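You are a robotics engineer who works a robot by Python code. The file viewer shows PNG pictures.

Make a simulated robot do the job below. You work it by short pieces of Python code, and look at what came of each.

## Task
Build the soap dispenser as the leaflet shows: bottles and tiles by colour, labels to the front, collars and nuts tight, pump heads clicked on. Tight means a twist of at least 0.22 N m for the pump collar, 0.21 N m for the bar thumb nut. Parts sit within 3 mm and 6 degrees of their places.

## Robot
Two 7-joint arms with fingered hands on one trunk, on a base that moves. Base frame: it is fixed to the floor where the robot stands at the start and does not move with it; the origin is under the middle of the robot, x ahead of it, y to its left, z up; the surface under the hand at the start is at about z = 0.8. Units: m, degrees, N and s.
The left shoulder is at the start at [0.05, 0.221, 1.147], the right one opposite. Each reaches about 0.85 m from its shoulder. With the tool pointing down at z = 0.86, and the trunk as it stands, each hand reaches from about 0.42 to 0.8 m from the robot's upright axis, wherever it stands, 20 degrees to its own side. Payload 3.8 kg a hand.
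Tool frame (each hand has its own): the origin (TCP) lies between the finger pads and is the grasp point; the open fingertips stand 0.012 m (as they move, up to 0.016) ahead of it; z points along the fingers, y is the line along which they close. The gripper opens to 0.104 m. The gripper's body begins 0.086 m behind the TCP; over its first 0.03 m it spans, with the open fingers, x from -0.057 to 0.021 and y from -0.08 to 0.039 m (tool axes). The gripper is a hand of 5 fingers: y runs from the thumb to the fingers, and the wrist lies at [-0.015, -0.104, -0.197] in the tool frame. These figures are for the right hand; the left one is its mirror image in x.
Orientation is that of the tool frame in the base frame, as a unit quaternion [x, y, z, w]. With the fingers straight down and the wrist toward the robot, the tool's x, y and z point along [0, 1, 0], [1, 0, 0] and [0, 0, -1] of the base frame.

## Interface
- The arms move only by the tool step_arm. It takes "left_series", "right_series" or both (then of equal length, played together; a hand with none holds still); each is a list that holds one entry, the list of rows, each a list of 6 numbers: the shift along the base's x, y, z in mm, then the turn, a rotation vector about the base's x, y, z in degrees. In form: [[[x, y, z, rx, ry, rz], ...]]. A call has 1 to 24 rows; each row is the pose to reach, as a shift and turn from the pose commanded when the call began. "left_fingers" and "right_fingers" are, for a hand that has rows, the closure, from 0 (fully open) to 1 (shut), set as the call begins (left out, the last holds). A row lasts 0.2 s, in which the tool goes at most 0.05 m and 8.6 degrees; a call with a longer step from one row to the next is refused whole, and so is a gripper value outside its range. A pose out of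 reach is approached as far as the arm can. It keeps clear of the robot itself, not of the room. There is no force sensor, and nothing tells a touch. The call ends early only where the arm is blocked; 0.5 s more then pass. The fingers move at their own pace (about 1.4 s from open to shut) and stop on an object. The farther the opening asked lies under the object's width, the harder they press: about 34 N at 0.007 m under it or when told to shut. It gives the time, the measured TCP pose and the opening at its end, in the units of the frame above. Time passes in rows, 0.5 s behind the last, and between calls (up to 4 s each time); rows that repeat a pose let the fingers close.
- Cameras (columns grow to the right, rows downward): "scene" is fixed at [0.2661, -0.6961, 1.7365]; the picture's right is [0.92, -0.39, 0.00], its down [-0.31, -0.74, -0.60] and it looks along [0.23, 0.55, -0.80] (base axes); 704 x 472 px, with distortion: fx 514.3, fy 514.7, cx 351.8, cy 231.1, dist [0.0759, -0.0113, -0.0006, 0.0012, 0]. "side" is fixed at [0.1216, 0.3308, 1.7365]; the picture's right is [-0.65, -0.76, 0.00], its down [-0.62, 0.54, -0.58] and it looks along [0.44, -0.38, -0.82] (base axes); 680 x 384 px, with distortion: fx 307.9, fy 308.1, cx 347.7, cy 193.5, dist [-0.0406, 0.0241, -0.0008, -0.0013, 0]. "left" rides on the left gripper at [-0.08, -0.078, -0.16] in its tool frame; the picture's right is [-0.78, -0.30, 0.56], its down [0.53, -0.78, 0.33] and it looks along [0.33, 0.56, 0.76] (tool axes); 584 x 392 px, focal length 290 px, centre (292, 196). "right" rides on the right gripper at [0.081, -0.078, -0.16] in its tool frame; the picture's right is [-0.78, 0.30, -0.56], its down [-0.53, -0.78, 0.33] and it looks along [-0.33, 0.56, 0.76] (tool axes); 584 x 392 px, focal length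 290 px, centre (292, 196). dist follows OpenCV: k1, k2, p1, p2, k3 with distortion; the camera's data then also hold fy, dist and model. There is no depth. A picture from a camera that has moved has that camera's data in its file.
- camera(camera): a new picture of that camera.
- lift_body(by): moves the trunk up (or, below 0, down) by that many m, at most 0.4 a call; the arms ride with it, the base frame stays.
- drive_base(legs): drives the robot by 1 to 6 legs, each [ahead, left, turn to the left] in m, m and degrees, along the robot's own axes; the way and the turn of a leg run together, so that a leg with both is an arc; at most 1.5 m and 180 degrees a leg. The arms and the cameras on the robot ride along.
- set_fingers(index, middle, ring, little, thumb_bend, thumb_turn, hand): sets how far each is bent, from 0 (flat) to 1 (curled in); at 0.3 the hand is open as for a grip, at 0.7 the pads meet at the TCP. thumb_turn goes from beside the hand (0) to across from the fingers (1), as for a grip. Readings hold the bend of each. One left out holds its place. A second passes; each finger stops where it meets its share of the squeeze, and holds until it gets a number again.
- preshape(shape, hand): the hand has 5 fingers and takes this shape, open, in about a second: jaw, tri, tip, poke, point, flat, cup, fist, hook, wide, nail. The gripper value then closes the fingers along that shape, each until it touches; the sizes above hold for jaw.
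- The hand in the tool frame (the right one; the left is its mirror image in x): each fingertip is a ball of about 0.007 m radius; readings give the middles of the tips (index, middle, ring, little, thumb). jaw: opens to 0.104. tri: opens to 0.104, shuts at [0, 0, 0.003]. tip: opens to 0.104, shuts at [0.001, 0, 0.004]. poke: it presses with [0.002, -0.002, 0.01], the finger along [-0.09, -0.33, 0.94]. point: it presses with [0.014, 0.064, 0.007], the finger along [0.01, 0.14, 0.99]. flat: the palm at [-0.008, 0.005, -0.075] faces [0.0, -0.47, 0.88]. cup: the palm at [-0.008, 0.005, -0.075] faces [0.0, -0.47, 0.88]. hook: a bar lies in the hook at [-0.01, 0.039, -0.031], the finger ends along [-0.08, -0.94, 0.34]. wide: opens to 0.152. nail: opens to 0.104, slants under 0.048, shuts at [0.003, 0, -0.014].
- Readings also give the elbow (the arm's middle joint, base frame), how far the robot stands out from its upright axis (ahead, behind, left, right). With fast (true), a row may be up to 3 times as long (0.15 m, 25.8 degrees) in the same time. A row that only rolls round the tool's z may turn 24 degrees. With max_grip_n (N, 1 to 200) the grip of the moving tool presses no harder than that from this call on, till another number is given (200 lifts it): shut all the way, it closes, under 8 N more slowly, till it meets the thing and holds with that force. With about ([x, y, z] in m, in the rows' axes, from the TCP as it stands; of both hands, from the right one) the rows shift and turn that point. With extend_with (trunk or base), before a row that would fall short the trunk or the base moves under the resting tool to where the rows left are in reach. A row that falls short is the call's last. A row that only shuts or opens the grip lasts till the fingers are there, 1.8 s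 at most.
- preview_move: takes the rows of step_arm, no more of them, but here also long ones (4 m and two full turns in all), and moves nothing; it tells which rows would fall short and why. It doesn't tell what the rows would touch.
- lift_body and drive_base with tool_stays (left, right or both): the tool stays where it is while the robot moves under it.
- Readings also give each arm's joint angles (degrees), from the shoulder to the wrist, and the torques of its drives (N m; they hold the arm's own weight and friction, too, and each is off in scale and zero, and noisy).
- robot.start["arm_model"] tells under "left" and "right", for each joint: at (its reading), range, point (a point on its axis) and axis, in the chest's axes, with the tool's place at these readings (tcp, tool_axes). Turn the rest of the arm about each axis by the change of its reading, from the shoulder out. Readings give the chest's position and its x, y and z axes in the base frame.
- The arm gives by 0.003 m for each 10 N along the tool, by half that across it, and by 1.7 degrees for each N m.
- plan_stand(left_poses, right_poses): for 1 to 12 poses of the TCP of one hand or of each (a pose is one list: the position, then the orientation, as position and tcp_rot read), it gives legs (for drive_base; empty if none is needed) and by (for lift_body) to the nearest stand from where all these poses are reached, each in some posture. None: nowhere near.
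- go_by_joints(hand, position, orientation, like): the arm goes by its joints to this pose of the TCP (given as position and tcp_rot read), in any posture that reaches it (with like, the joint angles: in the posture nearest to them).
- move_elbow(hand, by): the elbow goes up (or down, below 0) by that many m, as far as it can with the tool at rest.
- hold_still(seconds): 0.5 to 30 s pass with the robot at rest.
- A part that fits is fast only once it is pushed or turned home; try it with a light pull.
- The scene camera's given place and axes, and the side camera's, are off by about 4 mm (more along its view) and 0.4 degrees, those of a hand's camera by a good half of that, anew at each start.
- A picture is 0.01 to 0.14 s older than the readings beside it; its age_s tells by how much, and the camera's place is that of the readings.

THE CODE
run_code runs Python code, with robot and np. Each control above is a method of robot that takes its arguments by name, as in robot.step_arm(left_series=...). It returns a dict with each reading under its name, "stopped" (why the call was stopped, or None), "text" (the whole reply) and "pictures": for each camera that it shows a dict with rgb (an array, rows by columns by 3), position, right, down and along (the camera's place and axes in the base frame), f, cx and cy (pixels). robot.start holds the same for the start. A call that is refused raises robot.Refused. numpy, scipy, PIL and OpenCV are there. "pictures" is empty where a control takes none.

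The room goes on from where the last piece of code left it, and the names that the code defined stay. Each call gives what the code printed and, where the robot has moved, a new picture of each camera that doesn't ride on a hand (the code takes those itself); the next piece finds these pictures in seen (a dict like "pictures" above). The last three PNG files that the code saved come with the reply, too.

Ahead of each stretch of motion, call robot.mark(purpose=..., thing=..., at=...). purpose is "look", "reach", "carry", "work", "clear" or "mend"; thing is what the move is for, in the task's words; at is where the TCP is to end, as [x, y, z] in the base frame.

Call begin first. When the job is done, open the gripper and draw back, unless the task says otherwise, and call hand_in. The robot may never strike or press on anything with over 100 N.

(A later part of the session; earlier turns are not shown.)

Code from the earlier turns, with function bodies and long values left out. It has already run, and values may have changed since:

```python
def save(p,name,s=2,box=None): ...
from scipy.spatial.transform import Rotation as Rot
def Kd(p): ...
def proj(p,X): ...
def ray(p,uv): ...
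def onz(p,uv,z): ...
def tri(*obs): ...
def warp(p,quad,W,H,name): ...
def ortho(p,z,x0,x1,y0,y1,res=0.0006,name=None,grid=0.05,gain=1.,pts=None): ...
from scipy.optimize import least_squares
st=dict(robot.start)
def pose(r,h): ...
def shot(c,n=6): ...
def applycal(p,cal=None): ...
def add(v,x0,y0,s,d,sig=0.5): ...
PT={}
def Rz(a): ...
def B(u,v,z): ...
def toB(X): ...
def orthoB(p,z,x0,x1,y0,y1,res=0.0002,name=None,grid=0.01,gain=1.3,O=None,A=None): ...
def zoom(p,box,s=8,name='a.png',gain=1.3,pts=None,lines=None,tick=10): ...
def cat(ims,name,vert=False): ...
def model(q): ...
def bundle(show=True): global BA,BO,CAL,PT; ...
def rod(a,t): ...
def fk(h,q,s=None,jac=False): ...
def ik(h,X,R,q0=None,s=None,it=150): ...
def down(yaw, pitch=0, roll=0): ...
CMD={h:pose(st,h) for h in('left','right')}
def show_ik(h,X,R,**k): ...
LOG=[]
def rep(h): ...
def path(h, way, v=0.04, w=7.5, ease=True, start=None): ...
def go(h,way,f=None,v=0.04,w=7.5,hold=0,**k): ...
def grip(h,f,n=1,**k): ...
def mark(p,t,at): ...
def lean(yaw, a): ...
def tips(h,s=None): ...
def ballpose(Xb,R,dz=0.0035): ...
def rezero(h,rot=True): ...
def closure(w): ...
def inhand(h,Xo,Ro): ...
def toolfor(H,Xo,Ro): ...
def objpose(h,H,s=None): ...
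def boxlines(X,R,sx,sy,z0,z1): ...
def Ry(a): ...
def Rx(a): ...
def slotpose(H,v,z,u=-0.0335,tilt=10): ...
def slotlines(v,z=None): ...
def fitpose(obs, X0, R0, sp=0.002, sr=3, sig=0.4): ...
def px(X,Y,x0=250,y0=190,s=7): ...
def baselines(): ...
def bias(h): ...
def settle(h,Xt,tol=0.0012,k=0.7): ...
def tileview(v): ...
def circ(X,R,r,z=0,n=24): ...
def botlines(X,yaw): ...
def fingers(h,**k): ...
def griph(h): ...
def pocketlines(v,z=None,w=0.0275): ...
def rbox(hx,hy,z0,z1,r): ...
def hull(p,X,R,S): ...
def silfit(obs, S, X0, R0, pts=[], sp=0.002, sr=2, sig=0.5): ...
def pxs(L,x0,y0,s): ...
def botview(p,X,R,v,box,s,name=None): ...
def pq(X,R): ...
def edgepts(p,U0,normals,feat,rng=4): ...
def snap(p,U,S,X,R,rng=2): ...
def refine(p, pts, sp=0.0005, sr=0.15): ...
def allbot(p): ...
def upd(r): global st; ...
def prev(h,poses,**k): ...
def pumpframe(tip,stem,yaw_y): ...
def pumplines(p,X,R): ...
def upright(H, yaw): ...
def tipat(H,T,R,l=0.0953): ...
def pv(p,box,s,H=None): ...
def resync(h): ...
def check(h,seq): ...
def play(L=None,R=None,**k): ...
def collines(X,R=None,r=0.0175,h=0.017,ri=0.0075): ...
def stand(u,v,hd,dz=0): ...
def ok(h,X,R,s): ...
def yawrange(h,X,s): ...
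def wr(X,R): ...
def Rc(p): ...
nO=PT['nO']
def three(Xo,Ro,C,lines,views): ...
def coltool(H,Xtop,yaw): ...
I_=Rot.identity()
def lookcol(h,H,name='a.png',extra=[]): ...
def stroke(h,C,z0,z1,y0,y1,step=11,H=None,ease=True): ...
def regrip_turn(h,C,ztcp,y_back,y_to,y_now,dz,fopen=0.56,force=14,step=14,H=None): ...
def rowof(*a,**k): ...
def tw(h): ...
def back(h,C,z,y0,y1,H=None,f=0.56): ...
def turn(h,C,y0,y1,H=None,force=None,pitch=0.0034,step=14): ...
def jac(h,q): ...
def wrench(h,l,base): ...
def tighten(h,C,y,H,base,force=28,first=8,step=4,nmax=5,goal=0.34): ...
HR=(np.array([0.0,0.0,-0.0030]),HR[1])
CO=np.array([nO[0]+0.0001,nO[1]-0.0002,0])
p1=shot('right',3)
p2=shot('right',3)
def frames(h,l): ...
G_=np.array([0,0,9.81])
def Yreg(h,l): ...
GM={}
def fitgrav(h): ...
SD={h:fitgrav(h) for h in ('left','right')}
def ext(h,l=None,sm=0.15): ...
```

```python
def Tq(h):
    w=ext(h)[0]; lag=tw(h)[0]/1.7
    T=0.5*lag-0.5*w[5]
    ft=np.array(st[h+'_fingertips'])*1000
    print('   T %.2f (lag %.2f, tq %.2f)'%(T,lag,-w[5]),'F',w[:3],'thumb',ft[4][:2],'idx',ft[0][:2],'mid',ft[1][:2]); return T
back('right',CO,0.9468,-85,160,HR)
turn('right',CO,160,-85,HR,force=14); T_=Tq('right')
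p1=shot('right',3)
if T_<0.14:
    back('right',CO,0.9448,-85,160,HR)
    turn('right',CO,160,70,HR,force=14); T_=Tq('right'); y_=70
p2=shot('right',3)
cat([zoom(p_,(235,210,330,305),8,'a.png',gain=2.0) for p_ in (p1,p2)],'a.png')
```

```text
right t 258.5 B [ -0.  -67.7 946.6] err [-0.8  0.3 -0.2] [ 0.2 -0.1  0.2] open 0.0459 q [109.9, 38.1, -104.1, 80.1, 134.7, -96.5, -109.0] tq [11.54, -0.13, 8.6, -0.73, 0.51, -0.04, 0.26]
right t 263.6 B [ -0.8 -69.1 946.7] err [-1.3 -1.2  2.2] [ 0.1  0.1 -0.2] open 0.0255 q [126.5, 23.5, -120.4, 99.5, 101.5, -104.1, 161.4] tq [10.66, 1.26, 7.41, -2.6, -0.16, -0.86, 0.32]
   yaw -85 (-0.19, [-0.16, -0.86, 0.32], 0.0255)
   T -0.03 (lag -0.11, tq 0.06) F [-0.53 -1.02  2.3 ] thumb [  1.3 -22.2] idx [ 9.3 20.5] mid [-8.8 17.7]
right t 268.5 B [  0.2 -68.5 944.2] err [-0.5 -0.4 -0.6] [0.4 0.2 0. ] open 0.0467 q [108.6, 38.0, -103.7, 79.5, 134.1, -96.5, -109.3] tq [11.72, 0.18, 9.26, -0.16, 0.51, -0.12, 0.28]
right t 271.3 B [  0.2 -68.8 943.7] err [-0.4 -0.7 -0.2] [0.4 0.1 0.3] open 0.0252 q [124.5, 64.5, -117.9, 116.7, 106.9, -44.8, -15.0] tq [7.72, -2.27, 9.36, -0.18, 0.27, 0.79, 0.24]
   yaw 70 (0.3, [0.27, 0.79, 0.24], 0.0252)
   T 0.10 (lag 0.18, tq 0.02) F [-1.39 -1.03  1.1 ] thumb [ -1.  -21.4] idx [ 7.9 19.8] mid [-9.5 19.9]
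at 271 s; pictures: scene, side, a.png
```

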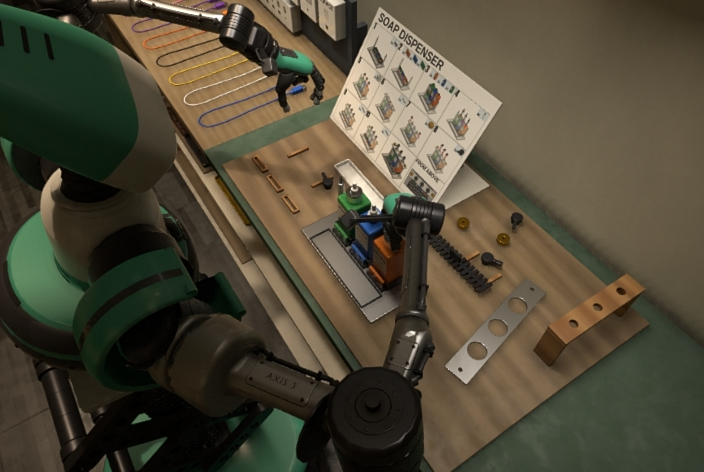

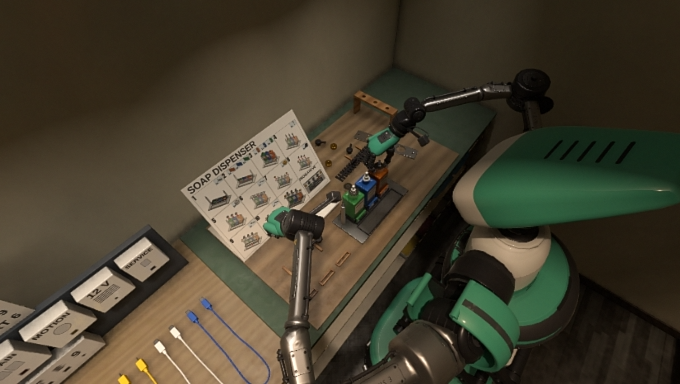

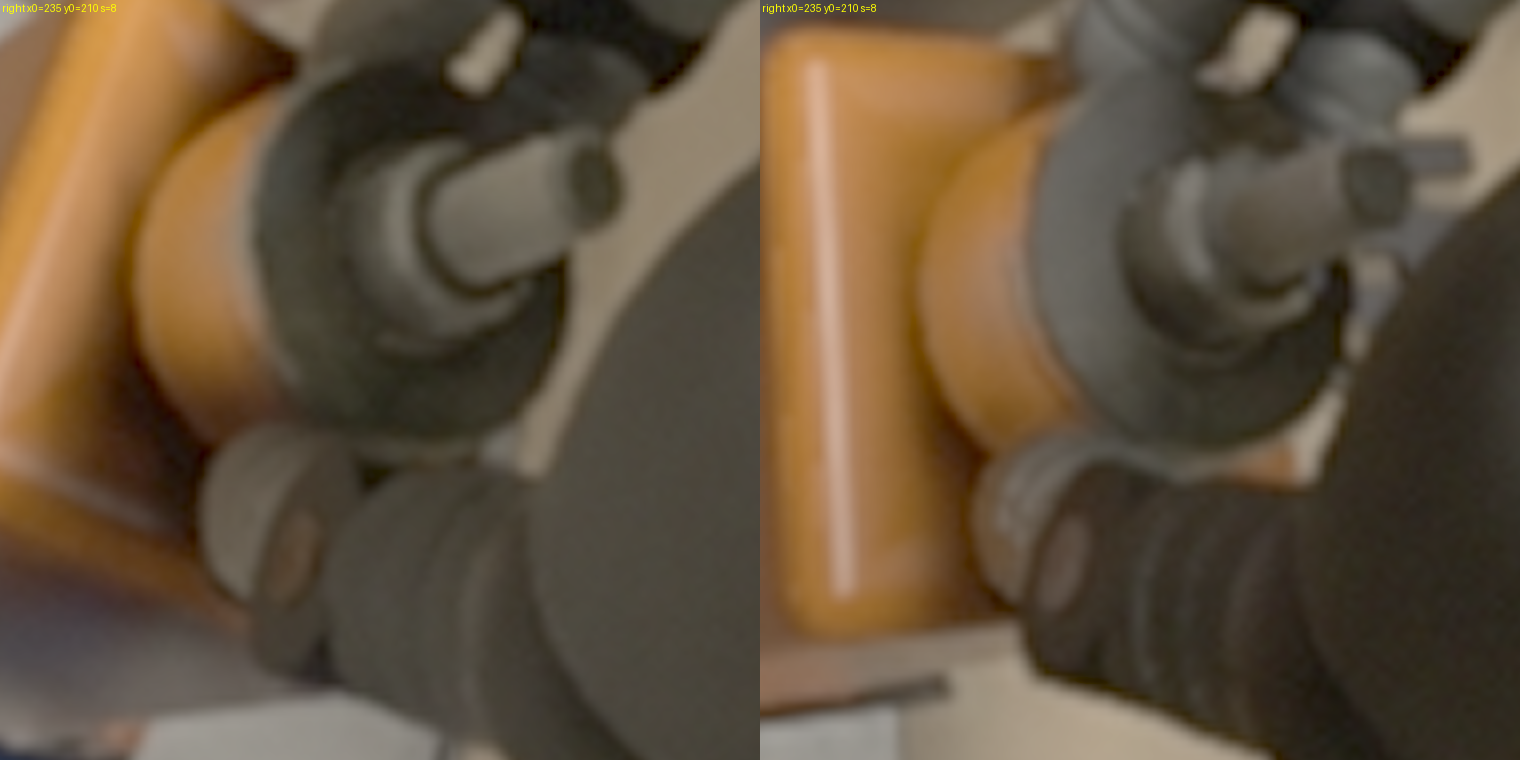

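```python
while y_>-80:
    turn('right',CO,y_,y_-25,HR,step=9); y_-=25; T_=Tq('right')
    if T_>0.15: break
print(y_)
pr=lookcol('right',HR)
```

```text
right t 272.4 B [  0.9 -68.7 943.2] err [ 0.3 -0.5 -0.5] [ 0.1 -0.  -0. ] open 0.0252 q [131.5, 64.3, -124.2, 125.6, 80.3, -45.1, 30.9] tq [6.97, -2.75, 8.58, -0.15, 0.03, 0.75, 0.22]
   yaw 45 (-0.03, [0.03, 0.75, 0.22], 0.0252)
   T 0.01 (lag -0.02, tq 0.04) F [-1.95 -1.17  0.95] thumb [ -0.6 -20.8] idx [ 7.9 19.8] mid [-9.5 19.9]
right t 273.9 B [  1.4 -68.4 943. ] err [ 0.7 -0.1 -0.5] [ 0.1 -0.1  0.2] open 0.0251 q [132.6, 59.0, -124.1, 130.1, 64.6, -58.1, 69.5] tq [8.09, -1.48, 9.07, -1.3, -0.19, 0.49, 0.43]
   yaw 20 (0.2, [-0.19, 0.49, 0.43], 0.0251)
   T 0.14 (lag 0.12, tq 0.17) F [-2.27 -1.9   4.77] thumb [ -3.2 -21.6] idx [ 9.4 19.1] mid [-9.1 20.3]
right t 274.9 B [  0.2 -69.1 943.8] err [-0.4 -1.   0.6] [0.2 0.1 0.9] open 0.0248 q [131.3, 50.0, -121.7, 129.2, 64.0, -74.1, 97.8] tq [8.53, -0.73, 8.46, -2.4, -0.19, -0.77, 0.58]
   yaw -5 (0.87, [-0.19, -0.77, 0.58], 0.0248)
   T 0.54 (lag 0.51, tq 0.57) F [-2.63 -3.19  5.55] thumb [ -4.  -21.6] idx [ 8.7 18. ] mid [-7.5 20.1]
-5
collar top [  0.2 -69.1 946.8]
at 275 s; pictures: scene, side, a.png
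```

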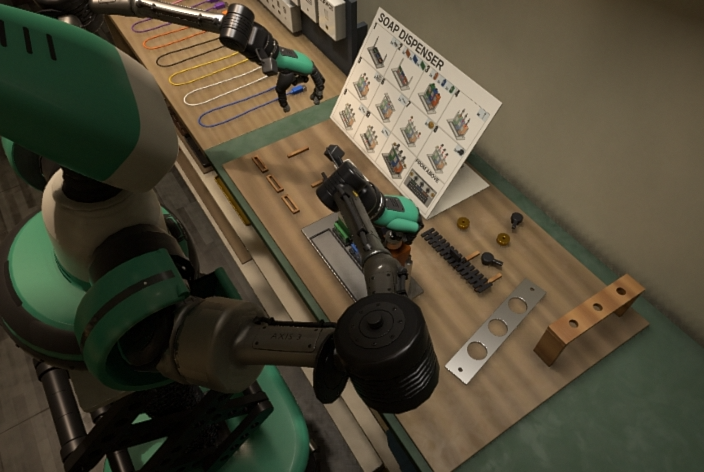

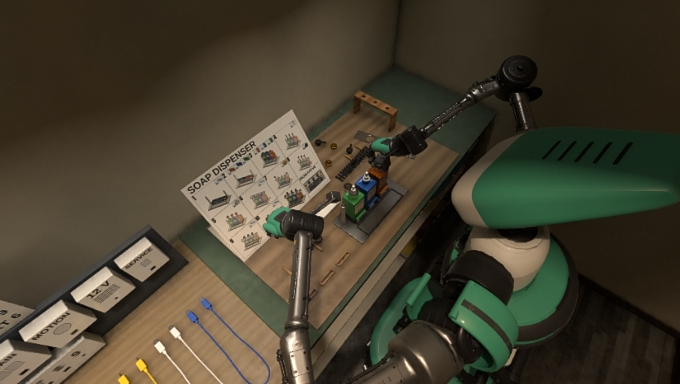

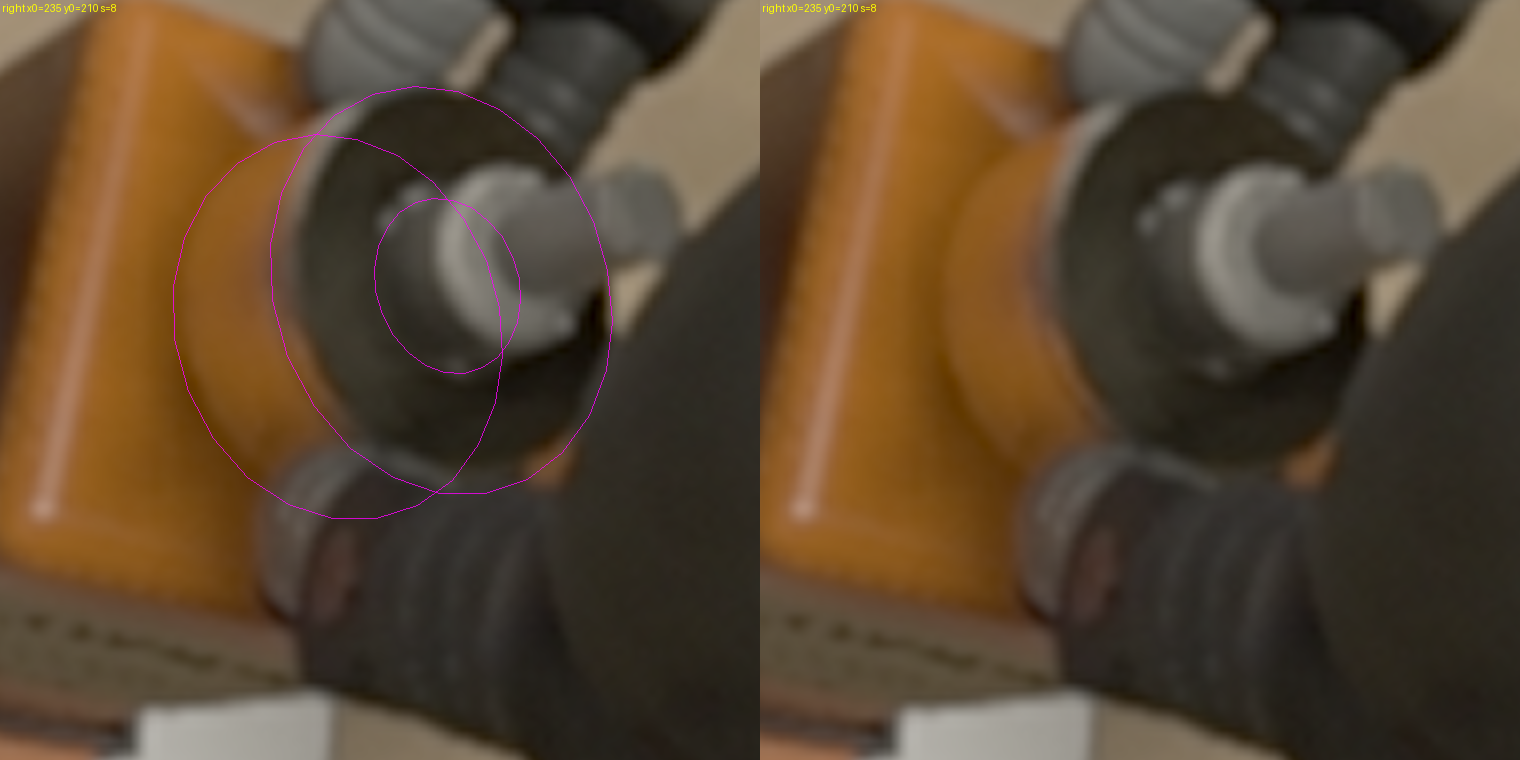

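```python
col1=np.array([0.6318,-0.1055,0.8275])
X_,R_=CMD['right']
Rg=down(133)
mark('reach','last collar',col1-[0,0,0.004])
rows=[(X_,R_)]+path('right',[(X_+[0,0,0.055],down(0)),(B(0.045,-0.045,1.015),down(70)),(col1+[0.002,0,0.16],down(122)),(col1+[0,0,0.10],Rg),(col1+[0,0,0.04],Rg)],w=8.4)
play(R=rows,rf=0.5)
pr=shot('right',5); ps=shot('scene',4); pd=shot('side',4)
uv=np.array(proj(pr,col1)).ravel()
zoom(pr,(int(uv[0])-40,int(uv[1])-35,int(uv[0])+40,int(uv[1])+35),10,'b.png',gain=2,lines=collines(col1))
three(None,None,nO+[0,0,-0.04],lambda p_:collines(np.array([CO[0],CO[1],0.948]))+pumplines(p_,nO+[0,0,0.0012],I_)+baselines(),((ps,8,(40,50)),(pd,12,(26,33))))
```

```text
right t 280.8 B [ 79.4  -3.7 867.7] err [-2.   1.1  0.2] [ 0.1  0.  -0.1] open 0.0523 q [96.5, 25.1, -98.8, 58.4, 130.8, -81.8, -95.2] tq [13.08, 1.38, 8.34, 0.77, 0.58, 0.16, 0.26]
at 281 s; pictures: scene, side, b.png, a.png
```

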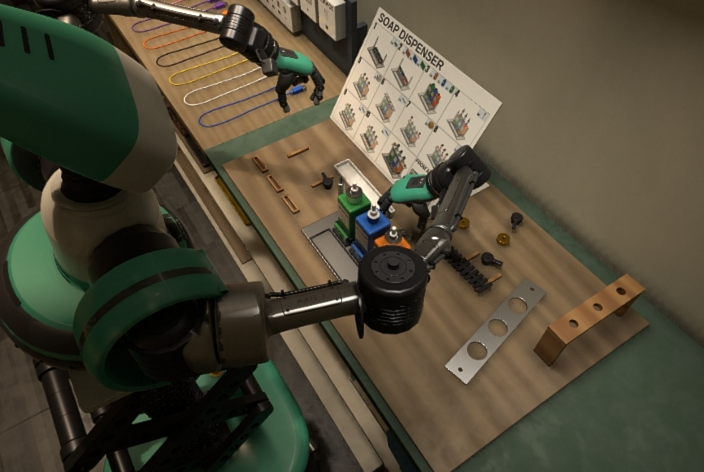

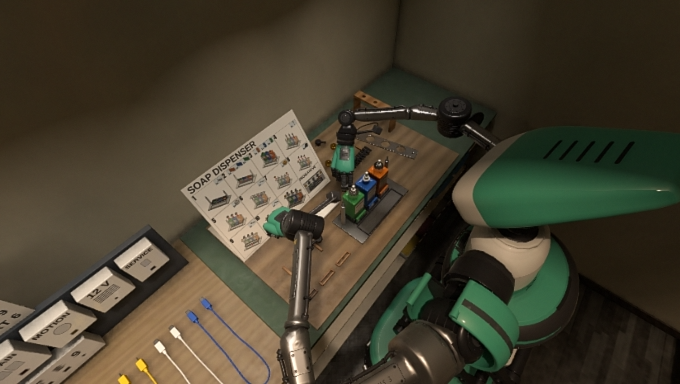

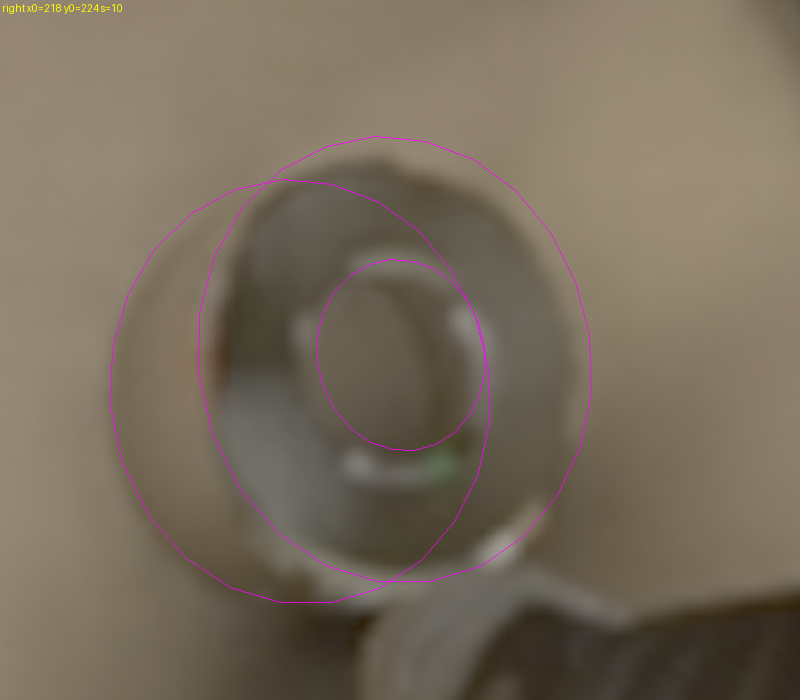

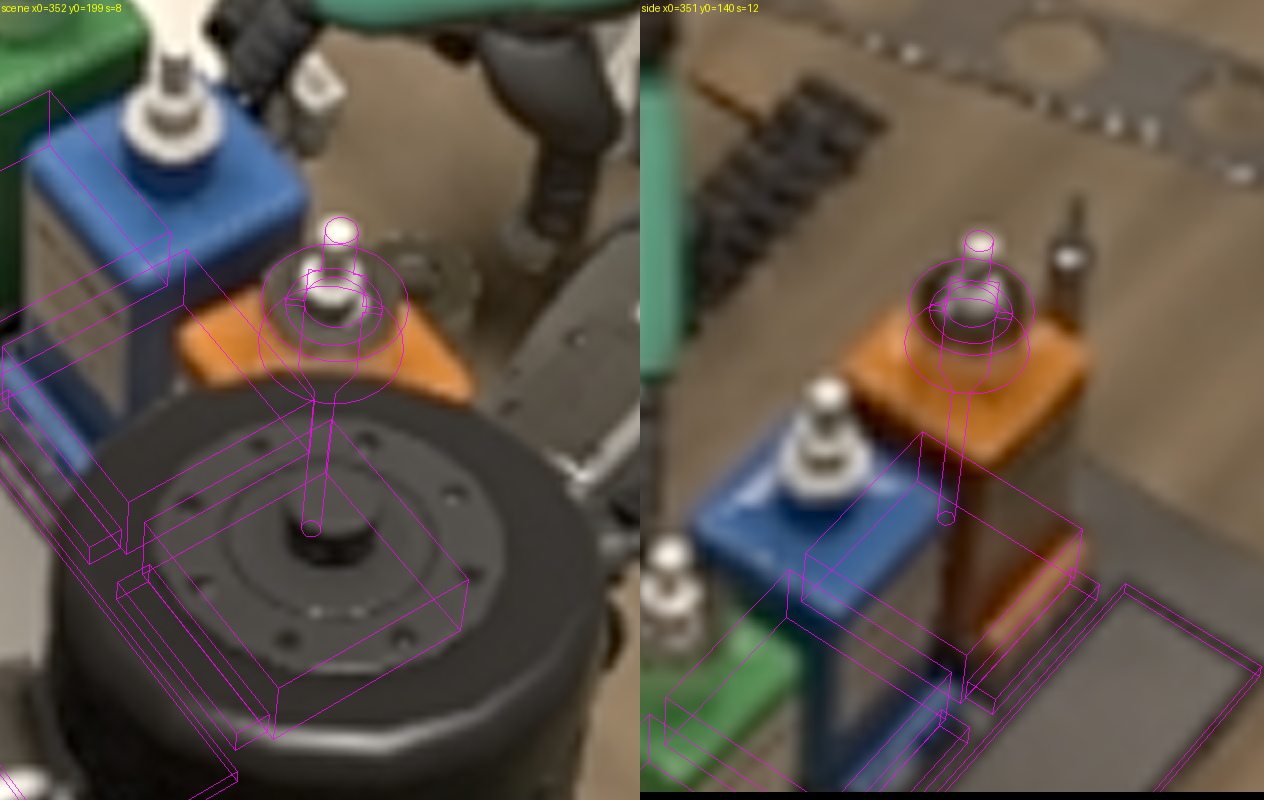

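```python
c1=onz(pr,px(394,368,218,224,10),0.8275); print(c1)
c1=(c1*0.6+col1*0.4)
go('right',[(np.array([c1[0]+0.0005,c1[1],0.8245]),Rg)],v=0.016)
grip('right',1.0,max_grip_n=14)
print(st['right_fingertips'], ext('right')[0])
HR2=inhand('right',np.array([c1[0],c1[1],0.8275]),Rot.identity()); print(HR2[0])
pr=lookcol('right',HR2)
nB=PT['nB']
q_=st['right_joint angles']
for y_ in range(160,-125,-20):
    o_=ik('right',np.array([nB[0],nB[1],0.948]),down(y_),q0=q_); q_=o_[0]
    print(y_,np.round(q_),np.round(o_[3],2),round(o_[1],4))
```

```text
[ 0.6326 -0.1067  0.8275]
right t 281.9 B [ 81.8  -7.7 827.2] err [ 0.1 -1.7  2.7] [ 0.1  0.  -0.2] open 0.0523 q [91.7, 23.3, -98.4, 54.4, 128.9, -80.2, -98.7] tq [13.3, 0.89, 7.95, 1.22, 0.55, 0.13, 0.2]
right t 283.4 B [ 81.1  -6.5 826.2] err [-0.8 -0.7  1.7] [ 0.  -0.1 -0.2] open 0.0269 q [91.8, 23.4, -98.4, 54.5, 128.8, -80.2, -98.7] tq [12.87, 1.06, 7.69, 0.64, 0.55, 0.03, 0.18]
[[0.0092, 0.0183, 0.0032], [-0.0085, 0.0208, 0.0041], [-0.026, -0.0065, -0.0555], [-0.0364, -0.0082, -0.0618], [0.0001, -0.0245, 0.0031]] [ 0.11 -0.08  0.11 -0.01  0.    0.06]
[-0.0007  0.0003 -0.0013]
collar top [ 81.5  -5.9 827.5]
160 [ 99.  30. -89.  77. 127. -98. -99.] [ 0.45 -0.4   1.14] 0.0
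140 [ 94.  37. -81.  85. 122. -90. -80.] [ 0.44 -0.43  1.12] 0.0
120 [ 89.  43. -75.  94. 115. -80. -61.] [ 0.43 -0.46  1.1 ] 0.0
100 [ 86.  49. -73. 104. 106. -70. -39.] [ 0.41 -0.49  1.1 ] 0.0
80 [ 86.  54. -73. 112.  93. -62. -14.] [ 0.4  -0.51  1.1 ] 0.0
60 [ 87.  56. -75. 120.  77. -62.  15.] [ 0.39 -0.52  1.1 ] 0.0
40 [ 88.  54. -77. 125.  63. -69.  44.] [ 0.4  -0.51  1.11] 0.0
20 [ 94.  49. -83. 127.  55. -80.  69.] [ 0.41 -0.49  1.12] 0.0
0 [105.  42. -95. 124.  57. -89.  94.] [ 0.43 -0.46  1.16] 0.0
-20 [ 118.   33. -107.  119.   68.  -93.  116.] [ 0.44 -0.41  1.21] 0.0
-40 [ 125.   23. -114.  112.   82.  -95.  134.] [ 0.44 -0.37  1.25] 0.0
-60 [ 129.   15. -120.  102.   96.  -97.  148.] [ 0.43 -0.33  1.27] 0.0
-80 [ 131.    8. -125.   93.  111.  -98.  159.] [ 0.42 -0.3   1.28] 0.0
-100 [ 132.    4. -131.   84.  125.  -99.  169.] [ 0.42 -0.28  1.28] 0.0
-120 [ 137.   -7. -147.   76.  149.  -95.  172.] [ 0.4  -0.24  1.29] 0.0004
at 283 s; pictures: scene, side, a.png
```

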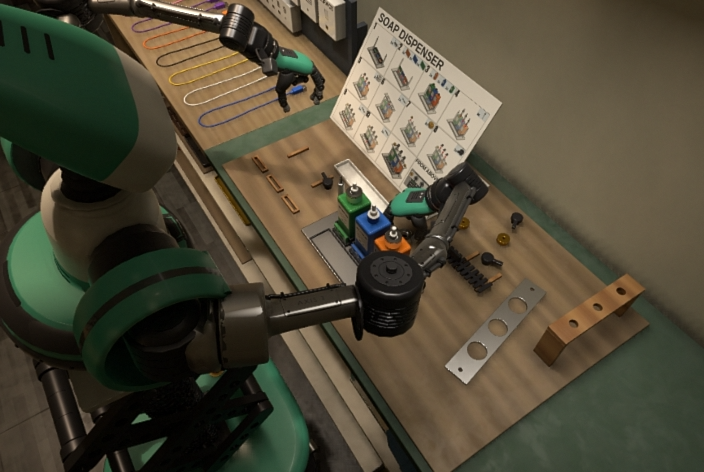

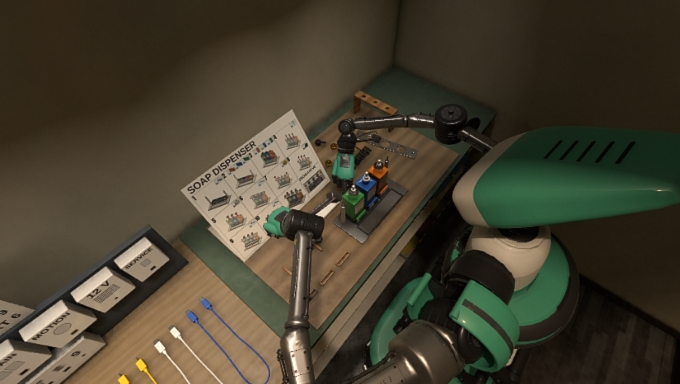

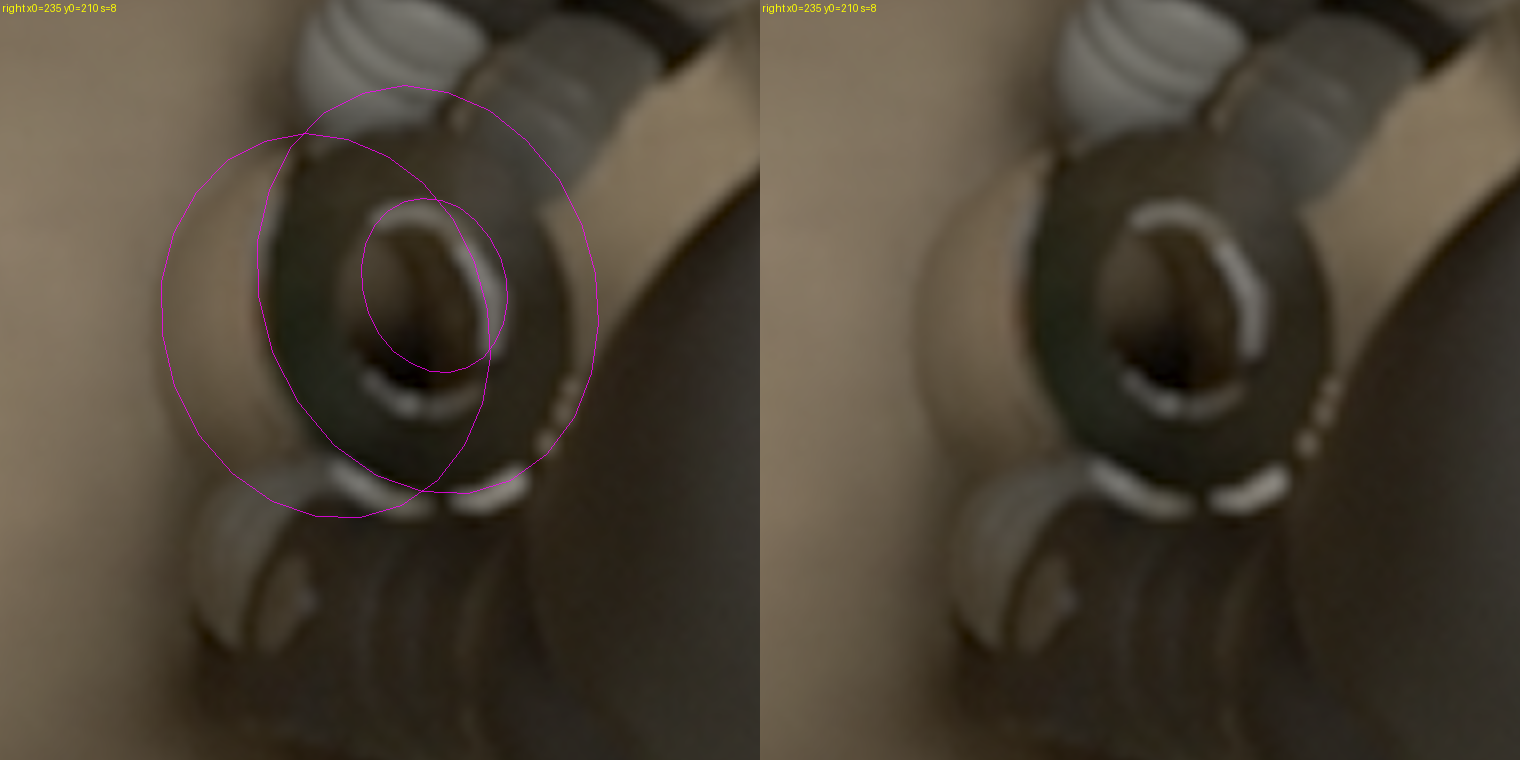

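```python
HR2=(np.array([0.0,-0.0012,-0.0022]),HR2[1])
X_,R_=CMD['right']
CB=np.array([nB[0],nB[1],0])
TR=coltool(HR2,CB+[0,0,1.003],160)
way=[(X_+[0.003,0,0.11],Rg),(X_+[-0.01,0,0.185],down(140)),(TR[0]+[0.012,0.002,0.012],down(156)),TR]
mark('carry','collar onto the blue bottle',TR[0]-[0,0,0.046])
play(R=path('right',way,w=8.4))
pr=shot('right',5); ps=shot('scene',4); pd=shot('side',4)
Xo,Ro=objpose('right',HR2); print((Xo-nB)*1000)
three(Xo,Ro,Xo+[0,0,-0.03],lambda p_:collines(Xo)+pumplines(p_,nB+[0,0,0.0012],I_),((ps,10,(24,38)),(pd,14,(18,27)),(pr,6,(52,64))))
```

```text
right t 285.7 B [   0.2    0.3 1001.3] err [ 0.8 -0.6  0.5] [-0.1  0.2 -0.2] open 0.0258 q [107.6, 29.1, -93.2, 75.4, 133.9, -100.4, -98.5] tq [11.62, 0.36, 9.12, -0.49, 0.67, -0.11, 0.25]
[ 0.8187 -0.575  59.4685]
at 286 s; pictures: scene, side, a.png
```

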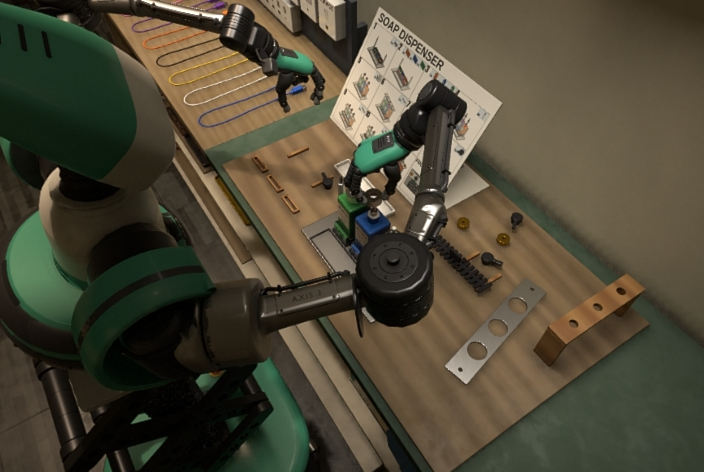

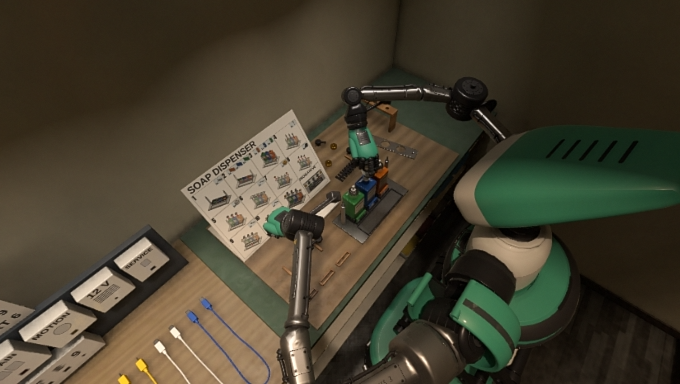

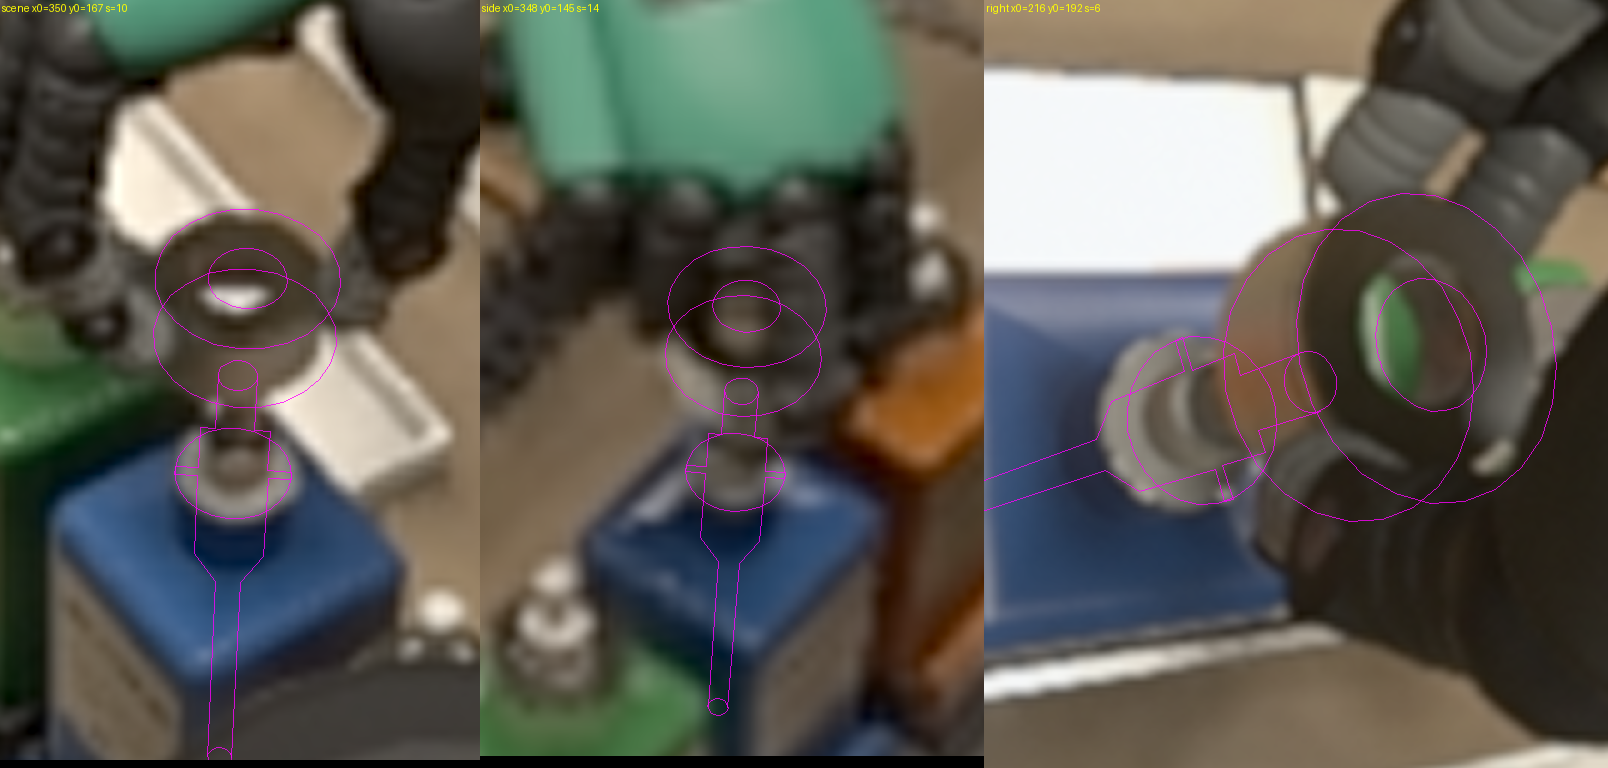

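```python
CB=np.array([nB[0]+0.0009,nB[1]-0.0001,0])
go('right',[coltool(HR2,CB+[0,0,0.972],160),coltool(HR2,CB+[0,0,0.9558],160)],v=0.008)
print(ext('right')[0])
pr=lookcol('right',HR2)
```

```text
right t 287.6 B [ -0.8   3.4 960.5] err [-1.7  2.3  6.9] [ 0.1 -0.1 -0.2] open 0.0266 q [105.7, 29.6, -95.8, 77.1, 132.4, -96.2, -100.5] tq [7.29, 0.38, 4.15, 0.65, -0.32, 1.3, -0.18]
[  0.53   2.95 -14.68   0.25   0.1    0.03]
collar top [  0.2   2.8 962.7]
at 288 s; pictures: scene, side, a.png
```

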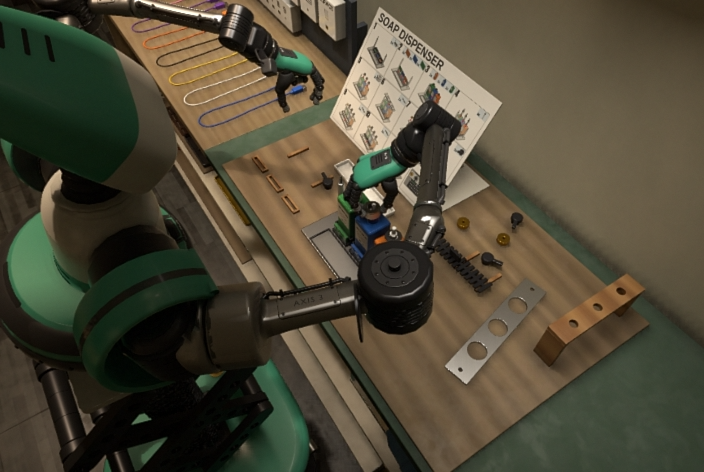

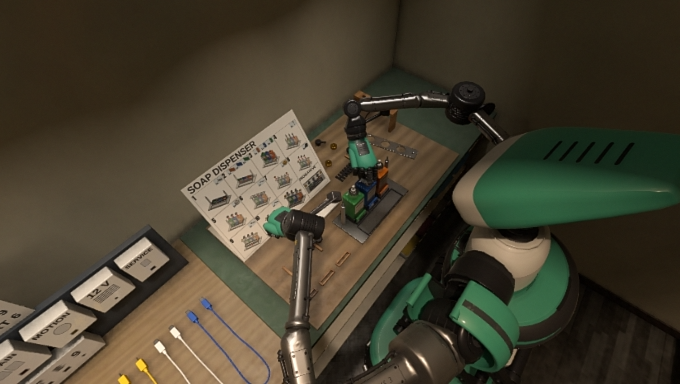

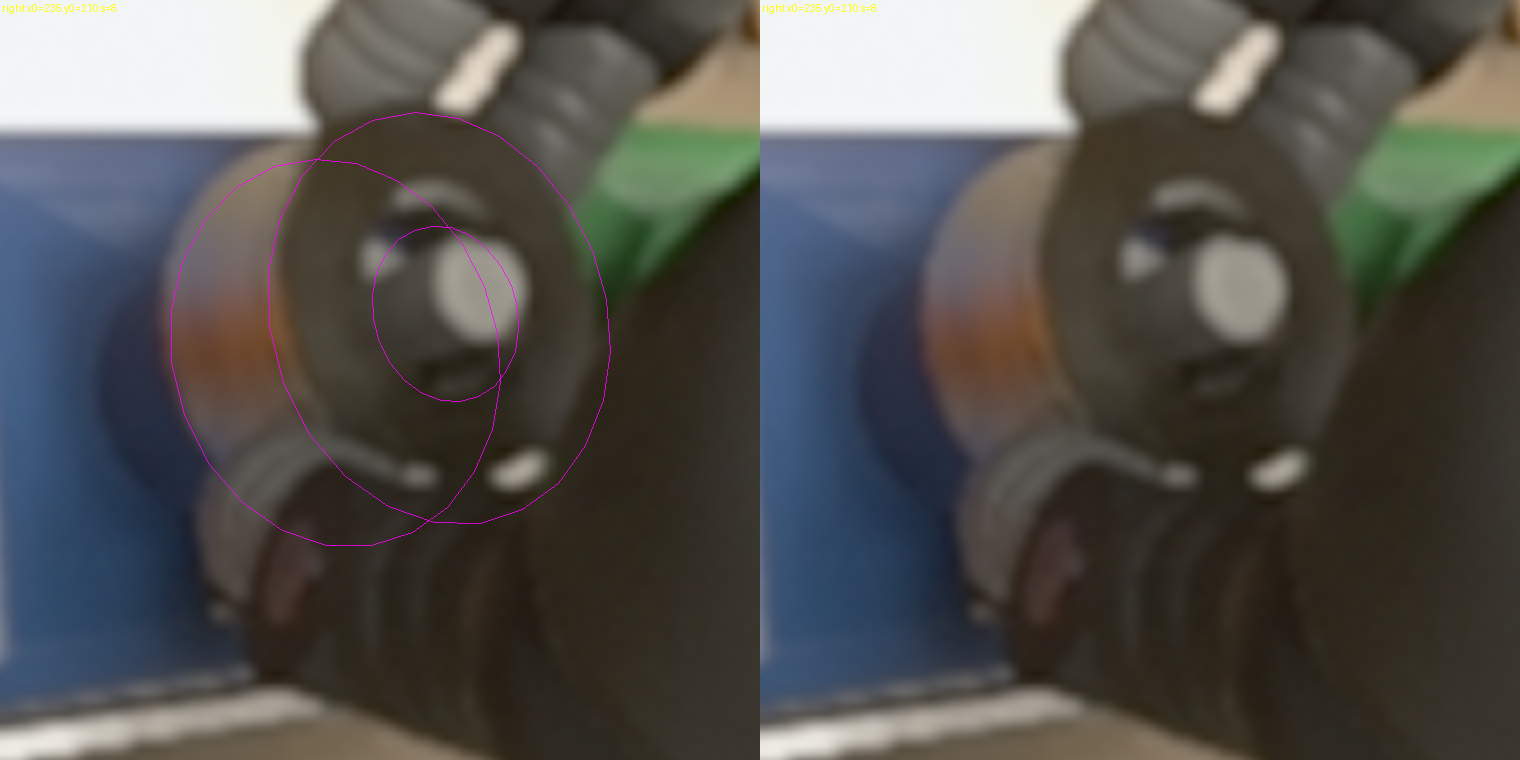

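```python
mark('mend','centre the collar on the blue pump',CMD['right'][0])
go('right',[coltool(HR2,CB+[0.0003,-0.0003,0.9655],160),coltool(HR2,CB+[0.0008,-0.0008,0.9665],160)],v=0.005)
print(ext('right')[0])
pr=lookcol('right',HR2)
ps=shot('scene',4); pd=shot('side',4)
Xo,Ro=objpose('right',HR2)
cat([zoom(ps,(352,185,394,235),16,'b.png',gain=1.8,lines=collines(Xo)+pumplines(ps,nB+[0,0,0.0012],I_)),zoom(ps,(352,185,394,235),16,'b.png',gain=1.8)],'b.png')
```

```text
right t 288.7 B [ -0.2   0.4 964.8] err [-1.3  0.3  0.5] [ 0.1 -0.1 -0.2] open 0.0259 q [105.8, 29.7, -95.4, 76.9, 132.5, -96.9, -100.2] tq [12.04, 1.22, 9.31, 0.22, 0.6, -0.07, 0.19]
[ 0.08 -0.54  1.45 -0.   -0.07  0.05]
collar top [  0.9  -0.2 967. ]
at 289 s; pictures: scene, side, a.png, b.png
```

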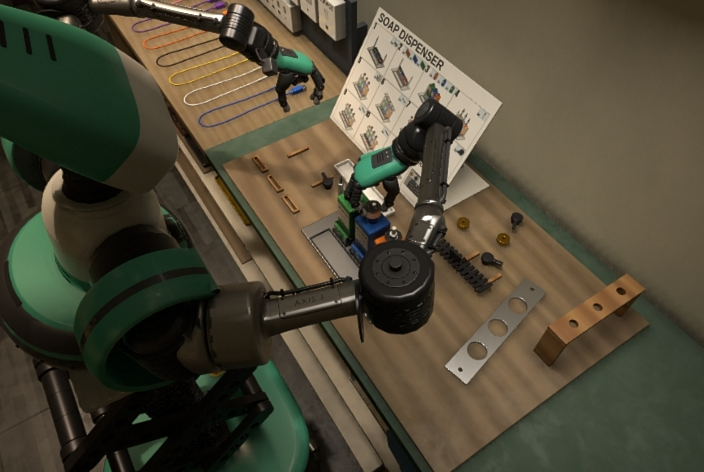

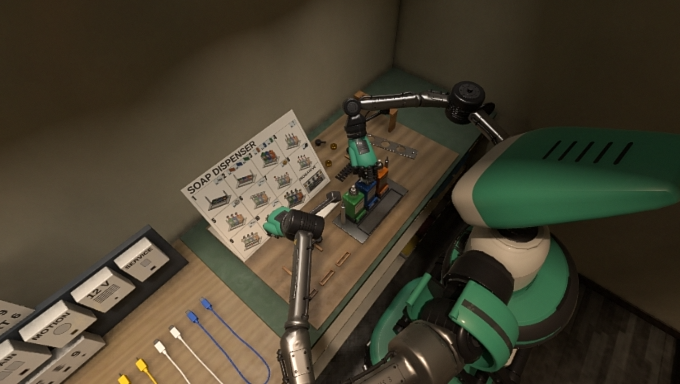

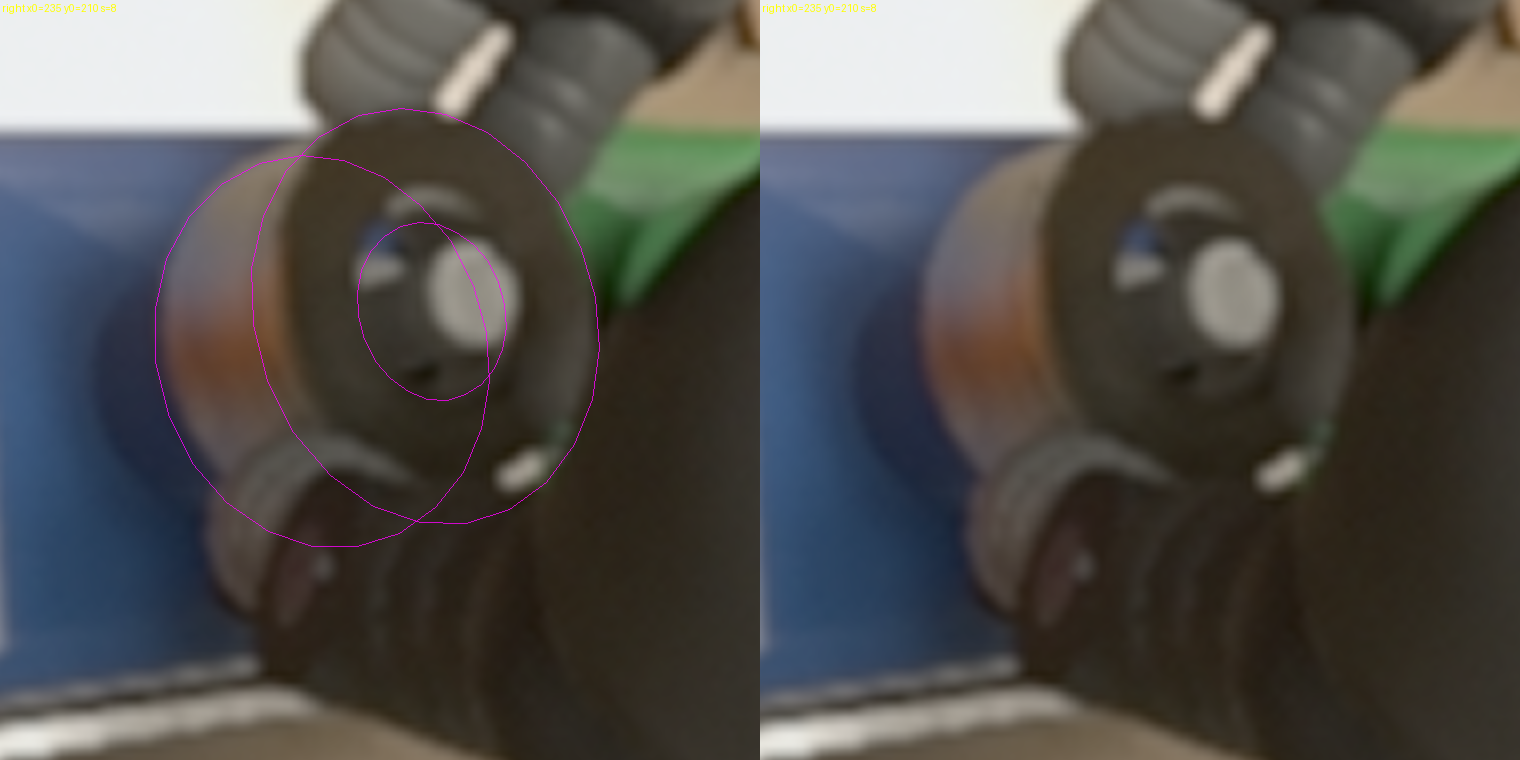

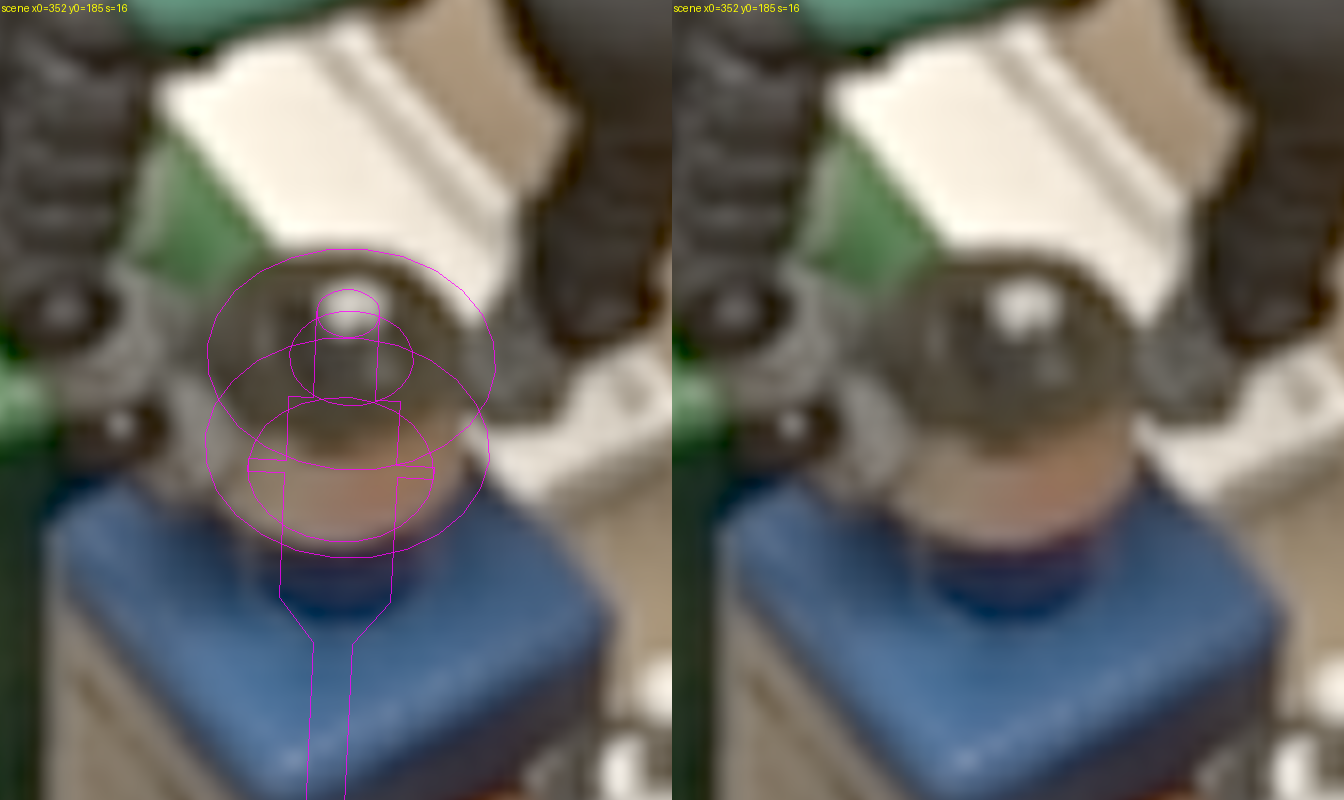

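```python
CB2=CB+np.array([0.0008+0.0019,-0.0008-0.0010,0])
go('right',[coltool(HR2,CB2+[0,0,0.9662],160),coltool(HR2,CB2+[0,0,0.9575],160)],v=0.003)
print(ext('right')[0])
pr=lookcol('right',HR2)
```

```text
right t 290.2 B [  1.6  -1.1 958.2] err [-1.2  0.1  2.9] [ 0.1  0.1 -0.2] open 0.0267 q [105.0, 29.6, -95.4, 76.3, 131.9, -96.8, -101.0] tq [10.98, 0.66, 7.89, -0.62, 0.24, 0.12, 0.14]
[ 1.35 -0.36 -2.3   0.02  0.11  0.05]
collar top [  2.6  -1.8 960.4]
at 290 s; pictures: scene, side, a.png
```

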